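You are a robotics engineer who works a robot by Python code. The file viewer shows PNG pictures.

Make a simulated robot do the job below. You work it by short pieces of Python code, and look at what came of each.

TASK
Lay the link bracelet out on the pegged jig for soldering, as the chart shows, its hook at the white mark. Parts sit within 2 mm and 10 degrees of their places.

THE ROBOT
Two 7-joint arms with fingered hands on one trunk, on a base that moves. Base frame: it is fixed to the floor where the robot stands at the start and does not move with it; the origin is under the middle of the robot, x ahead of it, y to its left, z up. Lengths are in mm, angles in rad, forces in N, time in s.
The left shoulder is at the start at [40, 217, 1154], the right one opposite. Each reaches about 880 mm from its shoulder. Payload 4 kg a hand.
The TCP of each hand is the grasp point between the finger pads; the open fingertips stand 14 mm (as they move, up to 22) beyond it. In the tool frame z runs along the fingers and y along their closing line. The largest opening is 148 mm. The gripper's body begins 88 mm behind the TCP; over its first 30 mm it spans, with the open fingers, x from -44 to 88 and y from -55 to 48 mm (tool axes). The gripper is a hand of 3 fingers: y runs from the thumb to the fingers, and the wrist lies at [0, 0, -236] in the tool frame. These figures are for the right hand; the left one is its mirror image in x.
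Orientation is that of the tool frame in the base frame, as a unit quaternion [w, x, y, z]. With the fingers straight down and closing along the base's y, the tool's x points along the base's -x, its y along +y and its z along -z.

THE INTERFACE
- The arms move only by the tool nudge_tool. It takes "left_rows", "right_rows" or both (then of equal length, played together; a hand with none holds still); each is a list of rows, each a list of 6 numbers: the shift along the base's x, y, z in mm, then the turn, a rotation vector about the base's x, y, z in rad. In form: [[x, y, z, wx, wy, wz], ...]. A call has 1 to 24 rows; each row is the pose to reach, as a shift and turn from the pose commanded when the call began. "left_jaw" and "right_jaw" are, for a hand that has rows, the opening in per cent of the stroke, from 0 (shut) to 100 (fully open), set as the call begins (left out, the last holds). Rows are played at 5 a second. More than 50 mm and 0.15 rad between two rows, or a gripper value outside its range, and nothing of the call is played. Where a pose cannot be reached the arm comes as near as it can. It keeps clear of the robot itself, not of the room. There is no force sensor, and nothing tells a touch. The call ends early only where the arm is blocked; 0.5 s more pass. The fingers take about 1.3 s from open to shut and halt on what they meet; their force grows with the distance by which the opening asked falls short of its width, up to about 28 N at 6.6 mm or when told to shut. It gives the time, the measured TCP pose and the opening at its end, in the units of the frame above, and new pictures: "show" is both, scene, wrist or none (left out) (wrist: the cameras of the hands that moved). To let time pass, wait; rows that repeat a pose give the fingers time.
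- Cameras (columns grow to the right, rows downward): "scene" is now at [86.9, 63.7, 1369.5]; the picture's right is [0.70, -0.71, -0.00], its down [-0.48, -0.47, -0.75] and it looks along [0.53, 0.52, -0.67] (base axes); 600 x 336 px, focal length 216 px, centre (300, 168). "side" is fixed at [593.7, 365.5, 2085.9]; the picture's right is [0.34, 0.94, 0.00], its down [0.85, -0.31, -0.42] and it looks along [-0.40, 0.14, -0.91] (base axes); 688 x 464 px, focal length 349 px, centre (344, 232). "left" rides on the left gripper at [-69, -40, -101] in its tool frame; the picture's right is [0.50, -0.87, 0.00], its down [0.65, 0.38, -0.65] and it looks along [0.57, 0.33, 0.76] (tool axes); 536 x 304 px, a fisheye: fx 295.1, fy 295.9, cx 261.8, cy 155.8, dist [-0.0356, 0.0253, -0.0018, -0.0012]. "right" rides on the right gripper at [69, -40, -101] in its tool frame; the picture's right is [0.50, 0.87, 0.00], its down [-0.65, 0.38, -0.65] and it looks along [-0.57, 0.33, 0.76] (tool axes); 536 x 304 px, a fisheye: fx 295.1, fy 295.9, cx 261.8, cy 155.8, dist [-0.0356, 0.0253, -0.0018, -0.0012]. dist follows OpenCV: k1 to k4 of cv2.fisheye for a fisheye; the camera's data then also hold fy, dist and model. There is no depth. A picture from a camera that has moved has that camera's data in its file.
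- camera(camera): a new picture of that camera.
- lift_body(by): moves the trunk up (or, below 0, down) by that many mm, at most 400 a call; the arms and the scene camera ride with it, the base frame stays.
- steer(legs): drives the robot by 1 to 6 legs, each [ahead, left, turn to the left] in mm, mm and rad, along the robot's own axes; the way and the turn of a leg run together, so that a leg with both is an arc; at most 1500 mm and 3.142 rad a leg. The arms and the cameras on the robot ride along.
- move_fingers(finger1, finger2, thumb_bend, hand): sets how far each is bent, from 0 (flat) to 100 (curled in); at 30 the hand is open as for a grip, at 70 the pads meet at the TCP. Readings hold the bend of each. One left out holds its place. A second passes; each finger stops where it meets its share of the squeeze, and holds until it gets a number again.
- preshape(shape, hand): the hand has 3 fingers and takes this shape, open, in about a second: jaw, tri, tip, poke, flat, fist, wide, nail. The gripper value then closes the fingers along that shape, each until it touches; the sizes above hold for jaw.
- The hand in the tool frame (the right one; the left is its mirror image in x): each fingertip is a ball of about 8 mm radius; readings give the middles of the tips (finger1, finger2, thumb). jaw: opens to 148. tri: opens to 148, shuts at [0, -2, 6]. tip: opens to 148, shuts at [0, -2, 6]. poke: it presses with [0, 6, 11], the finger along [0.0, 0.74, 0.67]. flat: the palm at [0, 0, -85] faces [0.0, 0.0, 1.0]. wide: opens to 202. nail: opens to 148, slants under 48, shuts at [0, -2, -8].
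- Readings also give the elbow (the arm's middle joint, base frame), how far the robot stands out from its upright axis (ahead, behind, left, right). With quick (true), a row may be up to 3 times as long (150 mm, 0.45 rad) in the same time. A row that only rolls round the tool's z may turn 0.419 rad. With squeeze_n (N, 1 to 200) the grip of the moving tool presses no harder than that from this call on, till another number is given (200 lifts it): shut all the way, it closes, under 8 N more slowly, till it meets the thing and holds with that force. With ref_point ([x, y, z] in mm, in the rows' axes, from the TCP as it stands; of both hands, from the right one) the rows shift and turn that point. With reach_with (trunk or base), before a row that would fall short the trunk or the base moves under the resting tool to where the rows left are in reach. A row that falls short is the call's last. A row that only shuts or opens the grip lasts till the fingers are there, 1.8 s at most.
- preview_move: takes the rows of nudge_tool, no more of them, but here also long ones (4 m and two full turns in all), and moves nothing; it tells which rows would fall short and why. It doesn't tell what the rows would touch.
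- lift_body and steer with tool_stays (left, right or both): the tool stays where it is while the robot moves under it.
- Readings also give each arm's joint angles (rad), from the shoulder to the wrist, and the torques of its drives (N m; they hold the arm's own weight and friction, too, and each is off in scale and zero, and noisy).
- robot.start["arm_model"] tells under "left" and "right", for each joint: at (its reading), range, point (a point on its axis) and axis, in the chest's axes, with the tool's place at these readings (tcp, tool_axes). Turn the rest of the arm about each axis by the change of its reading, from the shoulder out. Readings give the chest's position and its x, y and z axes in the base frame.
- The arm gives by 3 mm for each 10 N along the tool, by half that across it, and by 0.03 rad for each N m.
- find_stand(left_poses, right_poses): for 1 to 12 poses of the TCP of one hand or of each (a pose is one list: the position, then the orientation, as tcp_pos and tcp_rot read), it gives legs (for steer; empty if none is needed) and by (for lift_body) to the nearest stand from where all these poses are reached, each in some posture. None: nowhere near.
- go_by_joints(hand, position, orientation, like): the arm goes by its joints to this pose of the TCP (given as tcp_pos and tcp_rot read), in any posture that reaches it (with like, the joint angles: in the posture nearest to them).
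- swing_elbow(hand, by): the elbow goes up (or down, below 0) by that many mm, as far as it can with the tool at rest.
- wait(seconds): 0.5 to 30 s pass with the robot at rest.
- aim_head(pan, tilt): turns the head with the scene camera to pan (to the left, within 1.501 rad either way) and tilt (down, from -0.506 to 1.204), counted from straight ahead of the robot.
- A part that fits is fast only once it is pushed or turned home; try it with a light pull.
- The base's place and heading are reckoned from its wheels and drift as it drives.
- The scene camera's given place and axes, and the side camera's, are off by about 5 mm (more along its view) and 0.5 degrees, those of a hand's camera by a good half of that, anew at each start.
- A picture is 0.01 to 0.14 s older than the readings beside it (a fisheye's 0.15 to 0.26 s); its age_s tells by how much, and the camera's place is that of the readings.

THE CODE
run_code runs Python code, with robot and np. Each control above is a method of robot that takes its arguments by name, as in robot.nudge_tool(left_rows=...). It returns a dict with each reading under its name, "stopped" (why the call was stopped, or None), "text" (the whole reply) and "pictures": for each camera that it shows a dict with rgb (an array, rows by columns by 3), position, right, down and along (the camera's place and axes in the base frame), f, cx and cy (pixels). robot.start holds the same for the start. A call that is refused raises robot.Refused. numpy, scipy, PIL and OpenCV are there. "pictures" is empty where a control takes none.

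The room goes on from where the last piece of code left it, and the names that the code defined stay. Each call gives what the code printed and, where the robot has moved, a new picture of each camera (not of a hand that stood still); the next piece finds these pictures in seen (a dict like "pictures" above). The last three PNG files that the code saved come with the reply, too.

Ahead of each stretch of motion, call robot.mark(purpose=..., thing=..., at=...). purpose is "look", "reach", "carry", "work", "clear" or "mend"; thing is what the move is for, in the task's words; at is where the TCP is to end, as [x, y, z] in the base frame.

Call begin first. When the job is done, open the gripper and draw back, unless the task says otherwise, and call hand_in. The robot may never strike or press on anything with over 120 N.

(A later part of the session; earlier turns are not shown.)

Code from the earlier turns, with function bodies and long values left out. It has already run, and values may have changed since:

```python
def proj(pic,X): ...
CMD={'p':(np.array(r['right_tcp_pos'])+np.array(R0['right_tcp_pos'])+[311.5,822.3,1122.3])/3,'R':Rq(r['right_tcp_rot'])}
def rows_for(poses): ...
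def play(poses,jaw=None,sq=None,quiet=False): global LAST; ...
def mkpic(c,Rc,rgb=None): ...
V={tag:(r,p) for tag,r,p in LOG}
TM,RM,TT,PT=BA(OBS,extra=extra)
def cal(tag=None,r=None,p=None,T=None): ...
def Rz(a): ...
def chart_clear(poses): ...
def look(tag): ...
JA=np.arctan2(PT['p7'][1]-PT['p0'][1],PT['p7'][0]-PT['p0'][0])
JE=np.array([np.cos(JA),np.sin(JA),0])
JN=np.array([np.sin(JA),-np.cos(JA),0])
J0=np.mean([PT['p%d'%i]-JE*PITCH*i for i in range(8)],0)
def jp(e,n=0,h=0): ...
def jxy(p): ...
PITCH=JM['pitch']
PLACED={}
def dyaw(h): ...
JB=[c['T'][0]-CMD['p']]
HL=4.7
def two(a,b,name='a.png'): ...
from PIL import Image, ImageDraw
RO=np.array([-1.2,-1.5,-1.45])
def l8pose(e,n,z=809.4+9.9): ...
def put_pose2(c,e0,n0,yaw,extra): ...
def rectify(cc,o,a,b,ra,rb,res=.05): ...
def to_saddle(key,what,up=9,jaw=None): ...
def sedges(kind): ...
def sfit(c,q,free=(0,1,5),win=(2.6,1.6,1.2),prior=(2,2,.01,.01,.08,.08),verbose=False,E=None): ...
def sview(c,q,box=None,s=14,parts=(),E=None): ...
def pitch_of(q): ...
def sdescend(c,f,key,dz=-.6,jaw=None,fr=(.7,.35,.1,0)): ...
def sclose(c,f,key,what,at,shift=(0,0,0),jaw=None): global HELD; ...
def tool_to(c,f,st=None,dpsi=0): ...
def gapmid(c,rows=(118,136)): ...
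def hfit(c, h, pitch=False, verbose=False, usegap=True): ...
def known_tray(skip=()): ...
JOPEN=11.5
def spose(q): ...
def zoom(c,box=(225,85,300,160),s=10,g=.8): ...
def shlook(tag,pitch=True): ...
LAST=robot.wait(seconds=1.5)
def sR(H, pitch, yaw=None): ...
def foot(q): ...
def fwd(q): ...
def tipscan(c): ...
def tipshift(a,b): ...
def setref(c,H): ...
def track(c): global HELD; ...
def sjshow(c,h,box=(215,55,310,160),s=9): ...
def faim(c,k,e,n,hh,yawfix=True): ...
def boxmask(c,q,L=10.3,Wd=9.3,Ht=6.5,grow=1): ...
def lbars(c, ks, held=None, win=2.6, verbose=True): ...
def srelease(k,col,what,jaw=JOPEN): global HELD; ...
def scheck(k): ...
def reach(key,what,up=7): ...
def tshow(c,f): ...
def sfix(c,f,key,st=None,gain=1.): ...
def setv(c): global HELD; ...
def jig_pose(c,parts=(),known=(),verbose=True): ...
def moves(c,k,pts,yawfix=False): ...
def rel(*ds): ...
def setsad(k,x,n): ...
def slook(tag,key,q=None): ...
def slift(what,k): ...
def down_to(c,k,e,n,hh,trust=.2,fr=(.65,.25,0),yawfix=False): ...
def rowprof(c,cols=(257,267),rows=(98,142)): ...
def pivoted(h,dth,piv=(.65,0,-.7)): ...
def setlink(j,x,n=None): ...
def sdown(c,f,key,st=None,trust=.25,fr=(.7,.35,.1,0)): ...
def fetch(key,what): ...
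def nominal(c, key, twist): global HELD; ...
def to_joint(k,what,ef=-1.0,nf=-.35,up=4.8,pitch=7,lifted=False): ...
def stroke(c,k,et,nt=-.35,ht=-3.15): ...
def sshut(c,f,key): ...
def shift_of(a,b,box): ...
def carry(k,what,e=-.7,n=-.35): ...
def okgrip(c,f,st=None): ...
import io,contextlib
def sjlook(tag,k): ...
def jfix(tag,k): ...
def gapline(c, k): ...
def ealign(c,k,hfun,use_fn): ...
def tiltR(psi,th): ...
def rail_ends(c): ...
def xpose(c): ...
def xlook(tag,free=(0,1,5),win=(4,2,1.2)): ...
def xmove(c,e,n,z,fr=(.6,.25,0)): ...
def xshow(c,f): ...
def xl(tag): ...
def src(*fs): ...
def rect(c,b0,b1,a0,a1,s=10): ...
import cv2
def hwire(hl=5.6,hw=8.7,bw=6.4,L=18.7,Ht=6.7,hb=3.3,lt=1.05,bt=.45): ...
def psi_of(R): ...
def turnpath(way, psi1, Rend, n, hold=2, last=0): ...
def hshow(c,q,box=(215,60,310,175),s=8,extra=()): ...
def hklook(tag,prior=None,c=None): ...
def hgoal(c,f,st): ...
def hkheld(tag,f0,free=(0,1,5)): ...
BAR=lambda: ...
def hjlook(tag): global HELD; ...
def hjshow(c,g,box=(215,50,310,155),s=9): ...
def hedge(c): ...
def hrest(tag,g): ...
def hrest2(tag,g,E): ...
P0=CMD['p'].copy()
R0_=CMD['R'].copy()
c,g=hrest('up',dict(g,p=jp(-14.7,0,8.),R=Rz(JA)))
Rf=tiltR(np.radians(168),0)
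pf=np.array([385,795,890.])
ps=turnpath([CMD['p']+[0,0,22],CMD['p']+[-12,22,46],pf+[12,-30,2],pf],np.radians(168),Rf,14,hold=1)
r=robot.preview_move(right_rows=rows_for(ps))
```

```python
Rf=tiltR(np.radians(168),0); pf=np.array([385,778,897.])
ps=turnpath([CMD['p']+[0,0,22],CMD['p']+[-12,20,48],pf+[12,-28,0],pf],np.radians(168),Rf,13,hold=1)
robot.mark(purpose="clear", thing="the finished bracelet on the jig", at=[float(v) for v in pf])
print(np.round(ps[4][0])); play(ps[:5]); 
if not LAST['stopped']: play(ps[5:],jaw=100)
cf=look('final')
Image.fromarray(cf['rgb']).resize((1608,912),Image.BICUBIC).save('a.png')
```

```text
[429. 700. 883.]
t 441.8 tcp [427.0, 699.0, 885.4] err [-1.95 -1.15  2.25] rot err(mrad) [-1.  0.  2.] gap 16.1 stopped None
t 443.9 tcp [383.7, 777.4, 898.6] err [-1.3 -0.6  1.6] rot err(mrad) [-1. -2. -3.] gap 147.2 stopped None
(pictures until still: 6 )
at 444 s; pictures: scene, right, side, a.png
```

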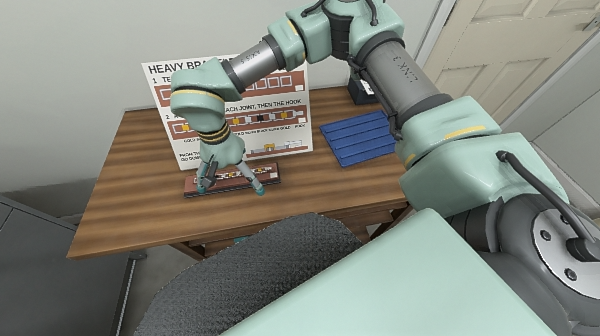

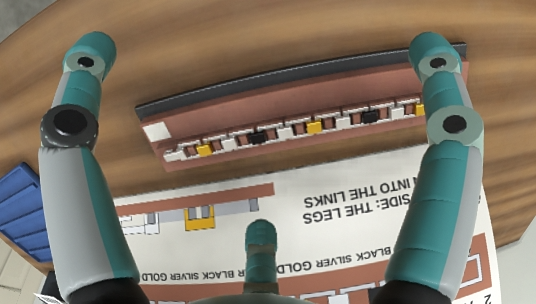

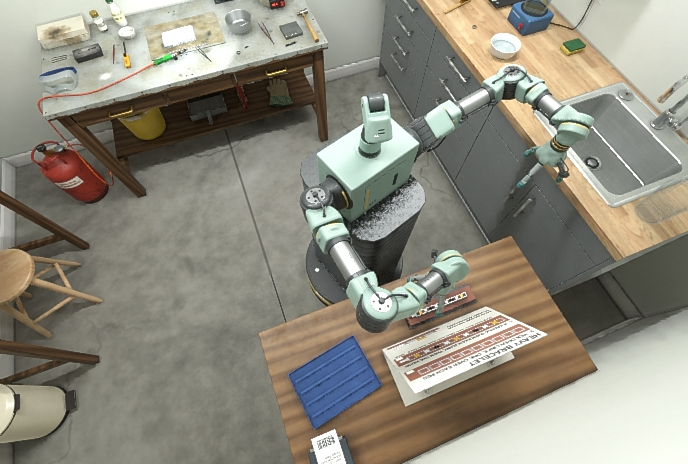

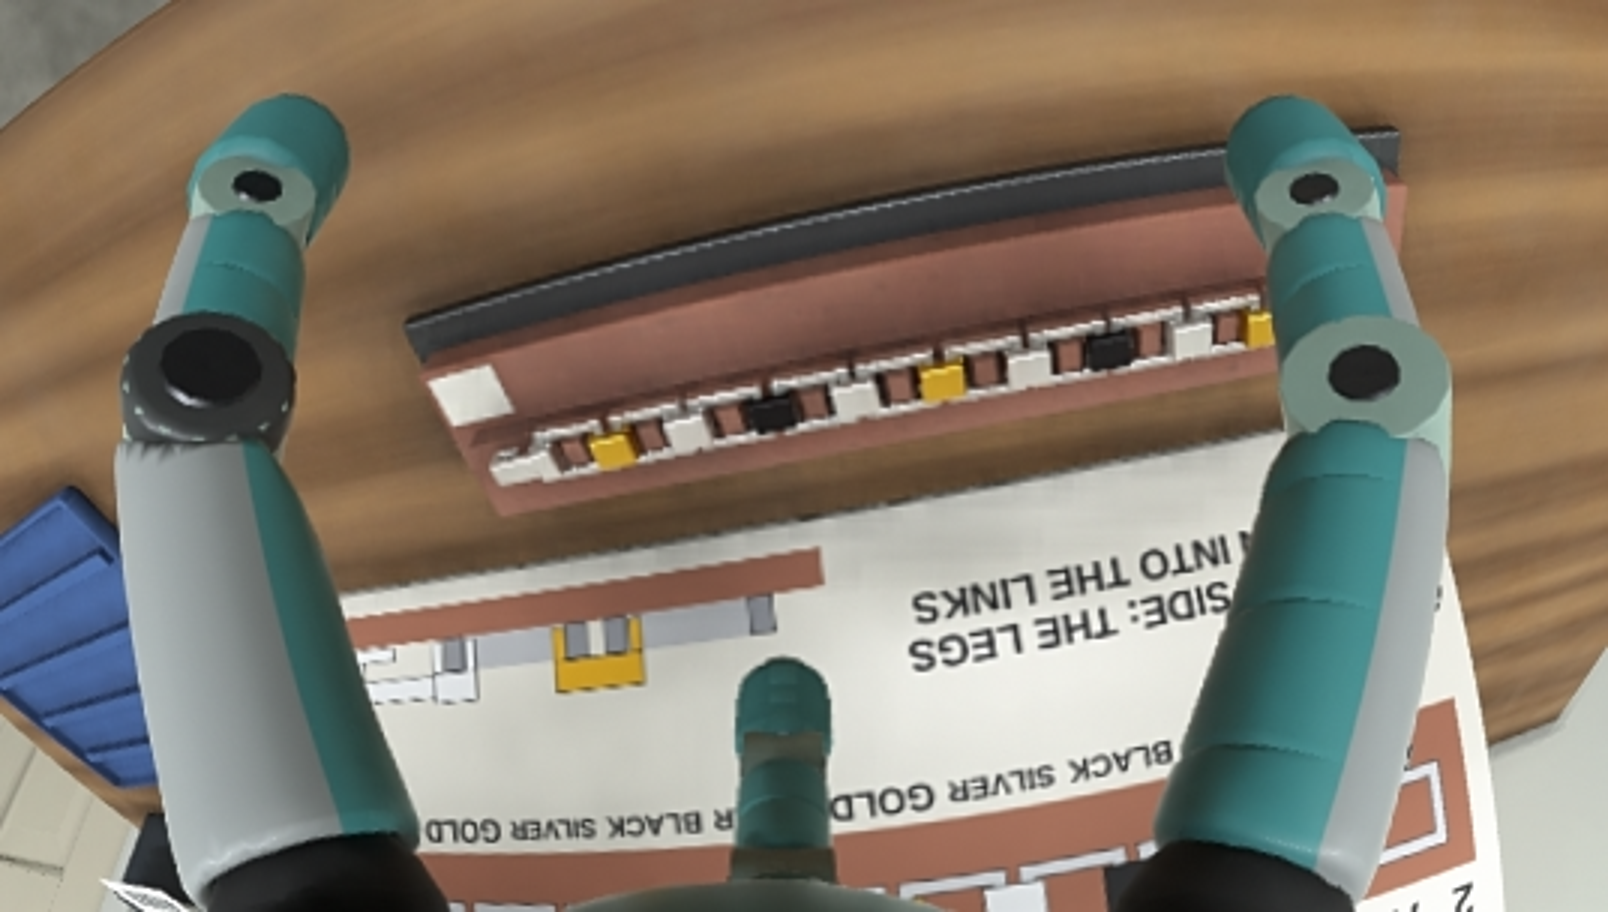

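```python
cols=['gold','silver','black','silver','gold','silver','black','silver','gold']
# fix the camera on the pegs' row, then draw every part's nominal outline
c=cf
def rectj(c,h,e0=-32,e1=205,n0=-16,n1=16,s=7):
    E_,N_=np.meshgrid(np.arange(e0,e1,1/s),np.arange(n0,n1,1/s)); X=J0+E_[...,None]*JE+N_[...,None]*JN+np.array([0,0,h])
    uv=proj(c,X.reshape(-1,3)).reshape(*E_.shape,2).astype(np.float32); return cv2.remap(c['rgb'],uv[...,0],uv[...,1],cv2.INTER_CUBIC)
with contextlib.redirect_stdout(io.StringIO()):
    t,R=c['T']; c2=dict(c); c2.update(cal(p=c,T=(t+RO,R))); c2=jig_pose(c2,list(PLACED.values()),known=[],verbose=False)
print('camera fix',c2['T'][0]-t,len(c2['O']))
ims=[]
for hh,kind in ((8.,'s'),(HL,'l')):
    im=Image.fromarray(rectj(c2,hh)); d=ImageDraw.Draw(im); P=lambda e,n:((e+32)*7,(n+16)*7)
    if kind=='s':
        for k in range(9): e=(k+.5)*PITCH; d.rectangle([P(e-5.15,-4.65),P(e+5.15,4.65)],outline=(0,255,0))
        d.rectangle([P(-10.9,-4.65),P(-5.3,4.65)],outline=(0,255,0)); d.rectangle([P(-24,-3.2),P(-10.9,3.2)],outline=(0,255,0))
    else:
        for k in range(10): e=k*PITCH; d.rectangle([P(e-9.35,-7.9),P(e+9.35,7.9)],outline=(0,255,0))
    ims.append(np.array(im))
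ims.append(rectj(c2,6.))
Image.fromarray(np.vstack(ims)).save('a.png')
sd_=robot.camera(camera='side')['pictures']['side']; 
a=Image.fromarray(sd_['rgb']).crop((395,275,490,340)).resize((855,585),Image.BICUBIC)
two(a,zoom(cal('170rel'),(215,30,310,95),9),'b.png')
for k,q in PLACED.items():
    j=int(k[1:]) if k!='H' else 0; e0={'L':j*PITCH,'S':(j+.5)*PITCH,'H':-14.63}[k[0]]; print(k,np.round(jxy(q['p'])[:2]-[e0,0],1),round(dyaw(q),1),end=' | ')
```

```text
numpy/_core/fromnumeric.py:3860: RuntimeWarning: Mean of empty slice.
  return _methods._mean(a, axis=axis, dtype=dtype,
numpy/_core/_methods.py:144: RuntimeWarning: invalid value encountered in scalar divide
  ret = ret.dtype.type(ret / rcount)
camera fix [-1.2  -1.5  -1.45] 0
L9 [-0.4 -0.4] 0.2 | L8 [-0.2 -0.4] 0.5 | L7 [-0.3 -0. ] 0.2 | L6 [-0.3 -0.3] 0.0 | L5 [ 0.  -0.4] 0.3 | L4 [ 0.1 -0.4] 0.5 | L3 [ 0.5 -0.5] 0.1 | L2 [ 0.3 -0.4] 0.2 | L1 [ 0.5 -0.3] -0.2 | L0 [ 0.  -0.2] -0.2 | S8 [-0.5  0.1] 0.0 | S7 [-0.2 -0.1] 0.0 | S6 [-0.6 -0.6] 0.0 | S5 [-0.2 -0.4] 0.0 | S4 [-0.1 -1. ] 0.0 | S3 [-0.1 -0.7] 0.0 | S2 [ 0.5 -0.9] 0.0 | S1 [ 0.1 -0.9] 0.0 | S0 [0.3 0.2] 0.0 | H [-0.   0.2] 3.1 |
at 444 s; pictures: a.png, b.png
```

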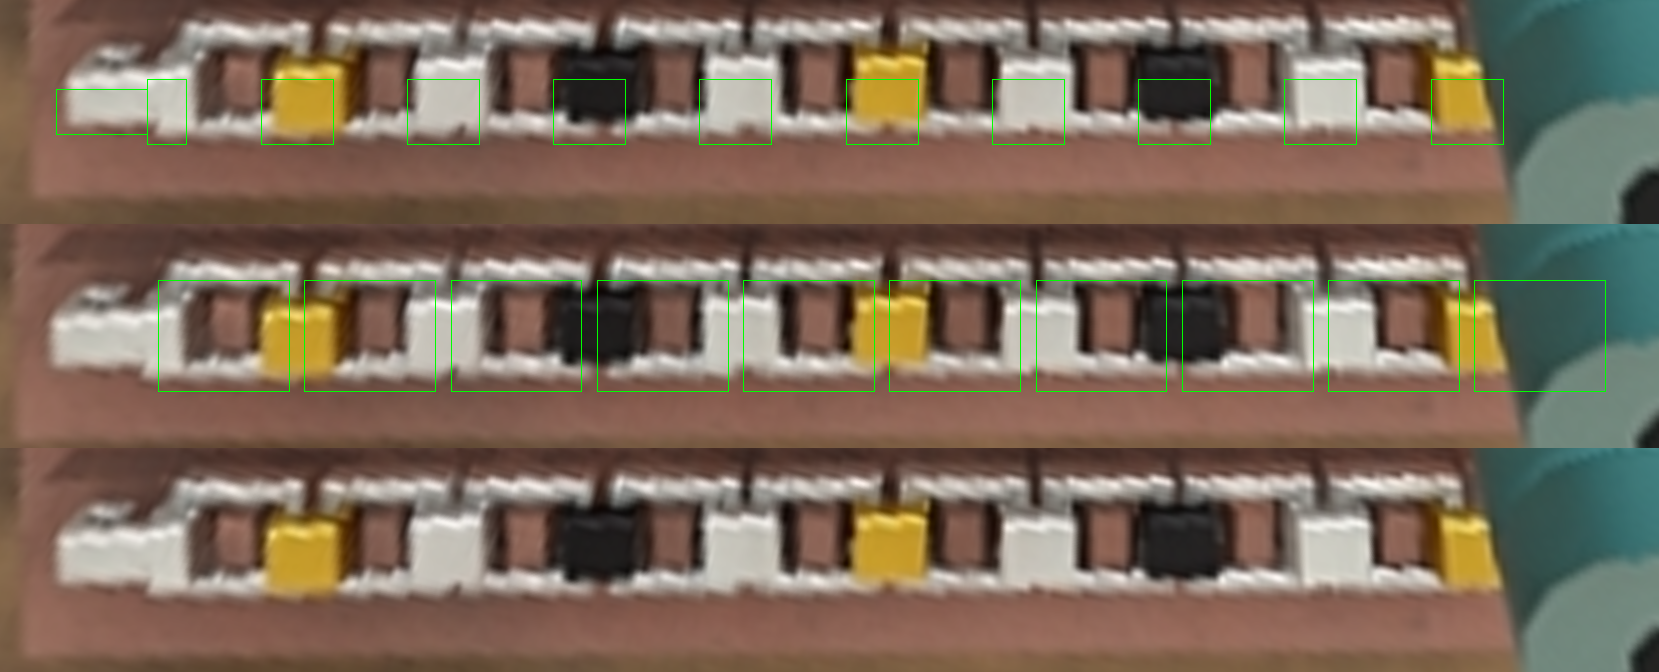

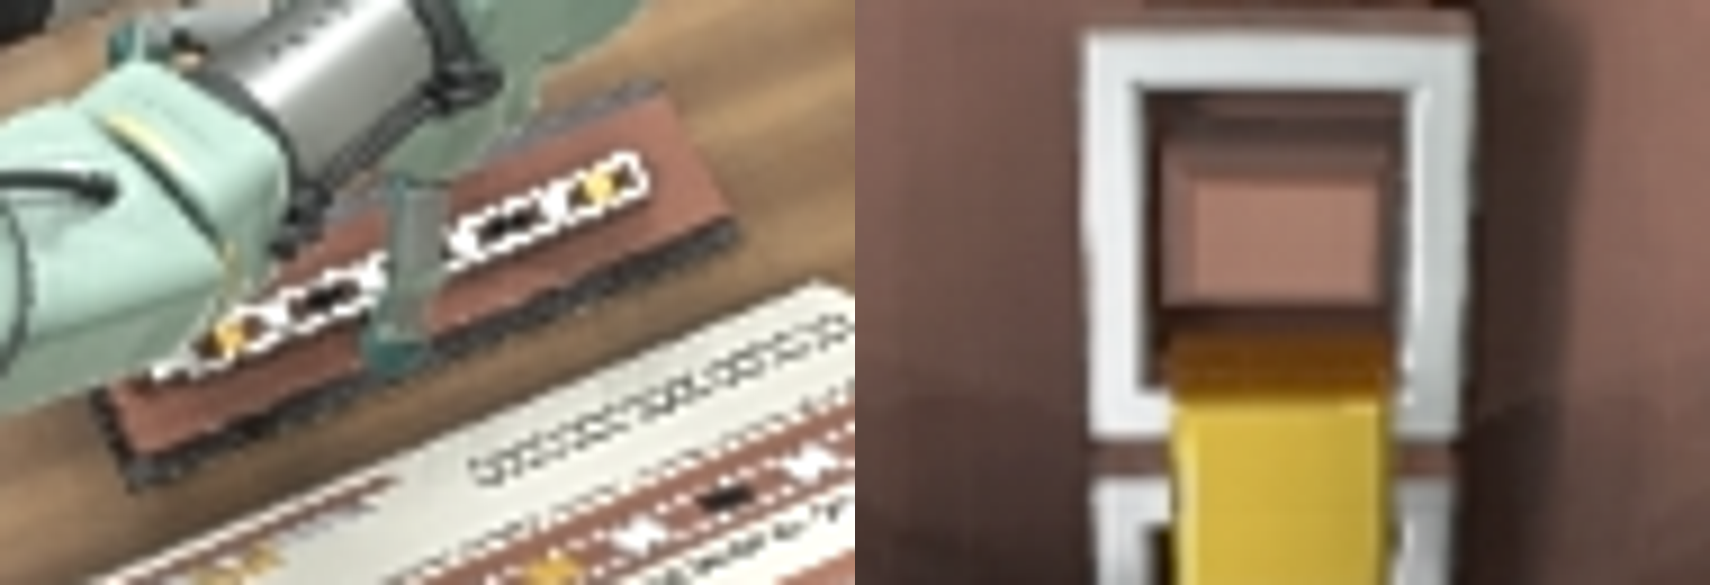

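Request:
hand_in()

```text
Handed in.
```

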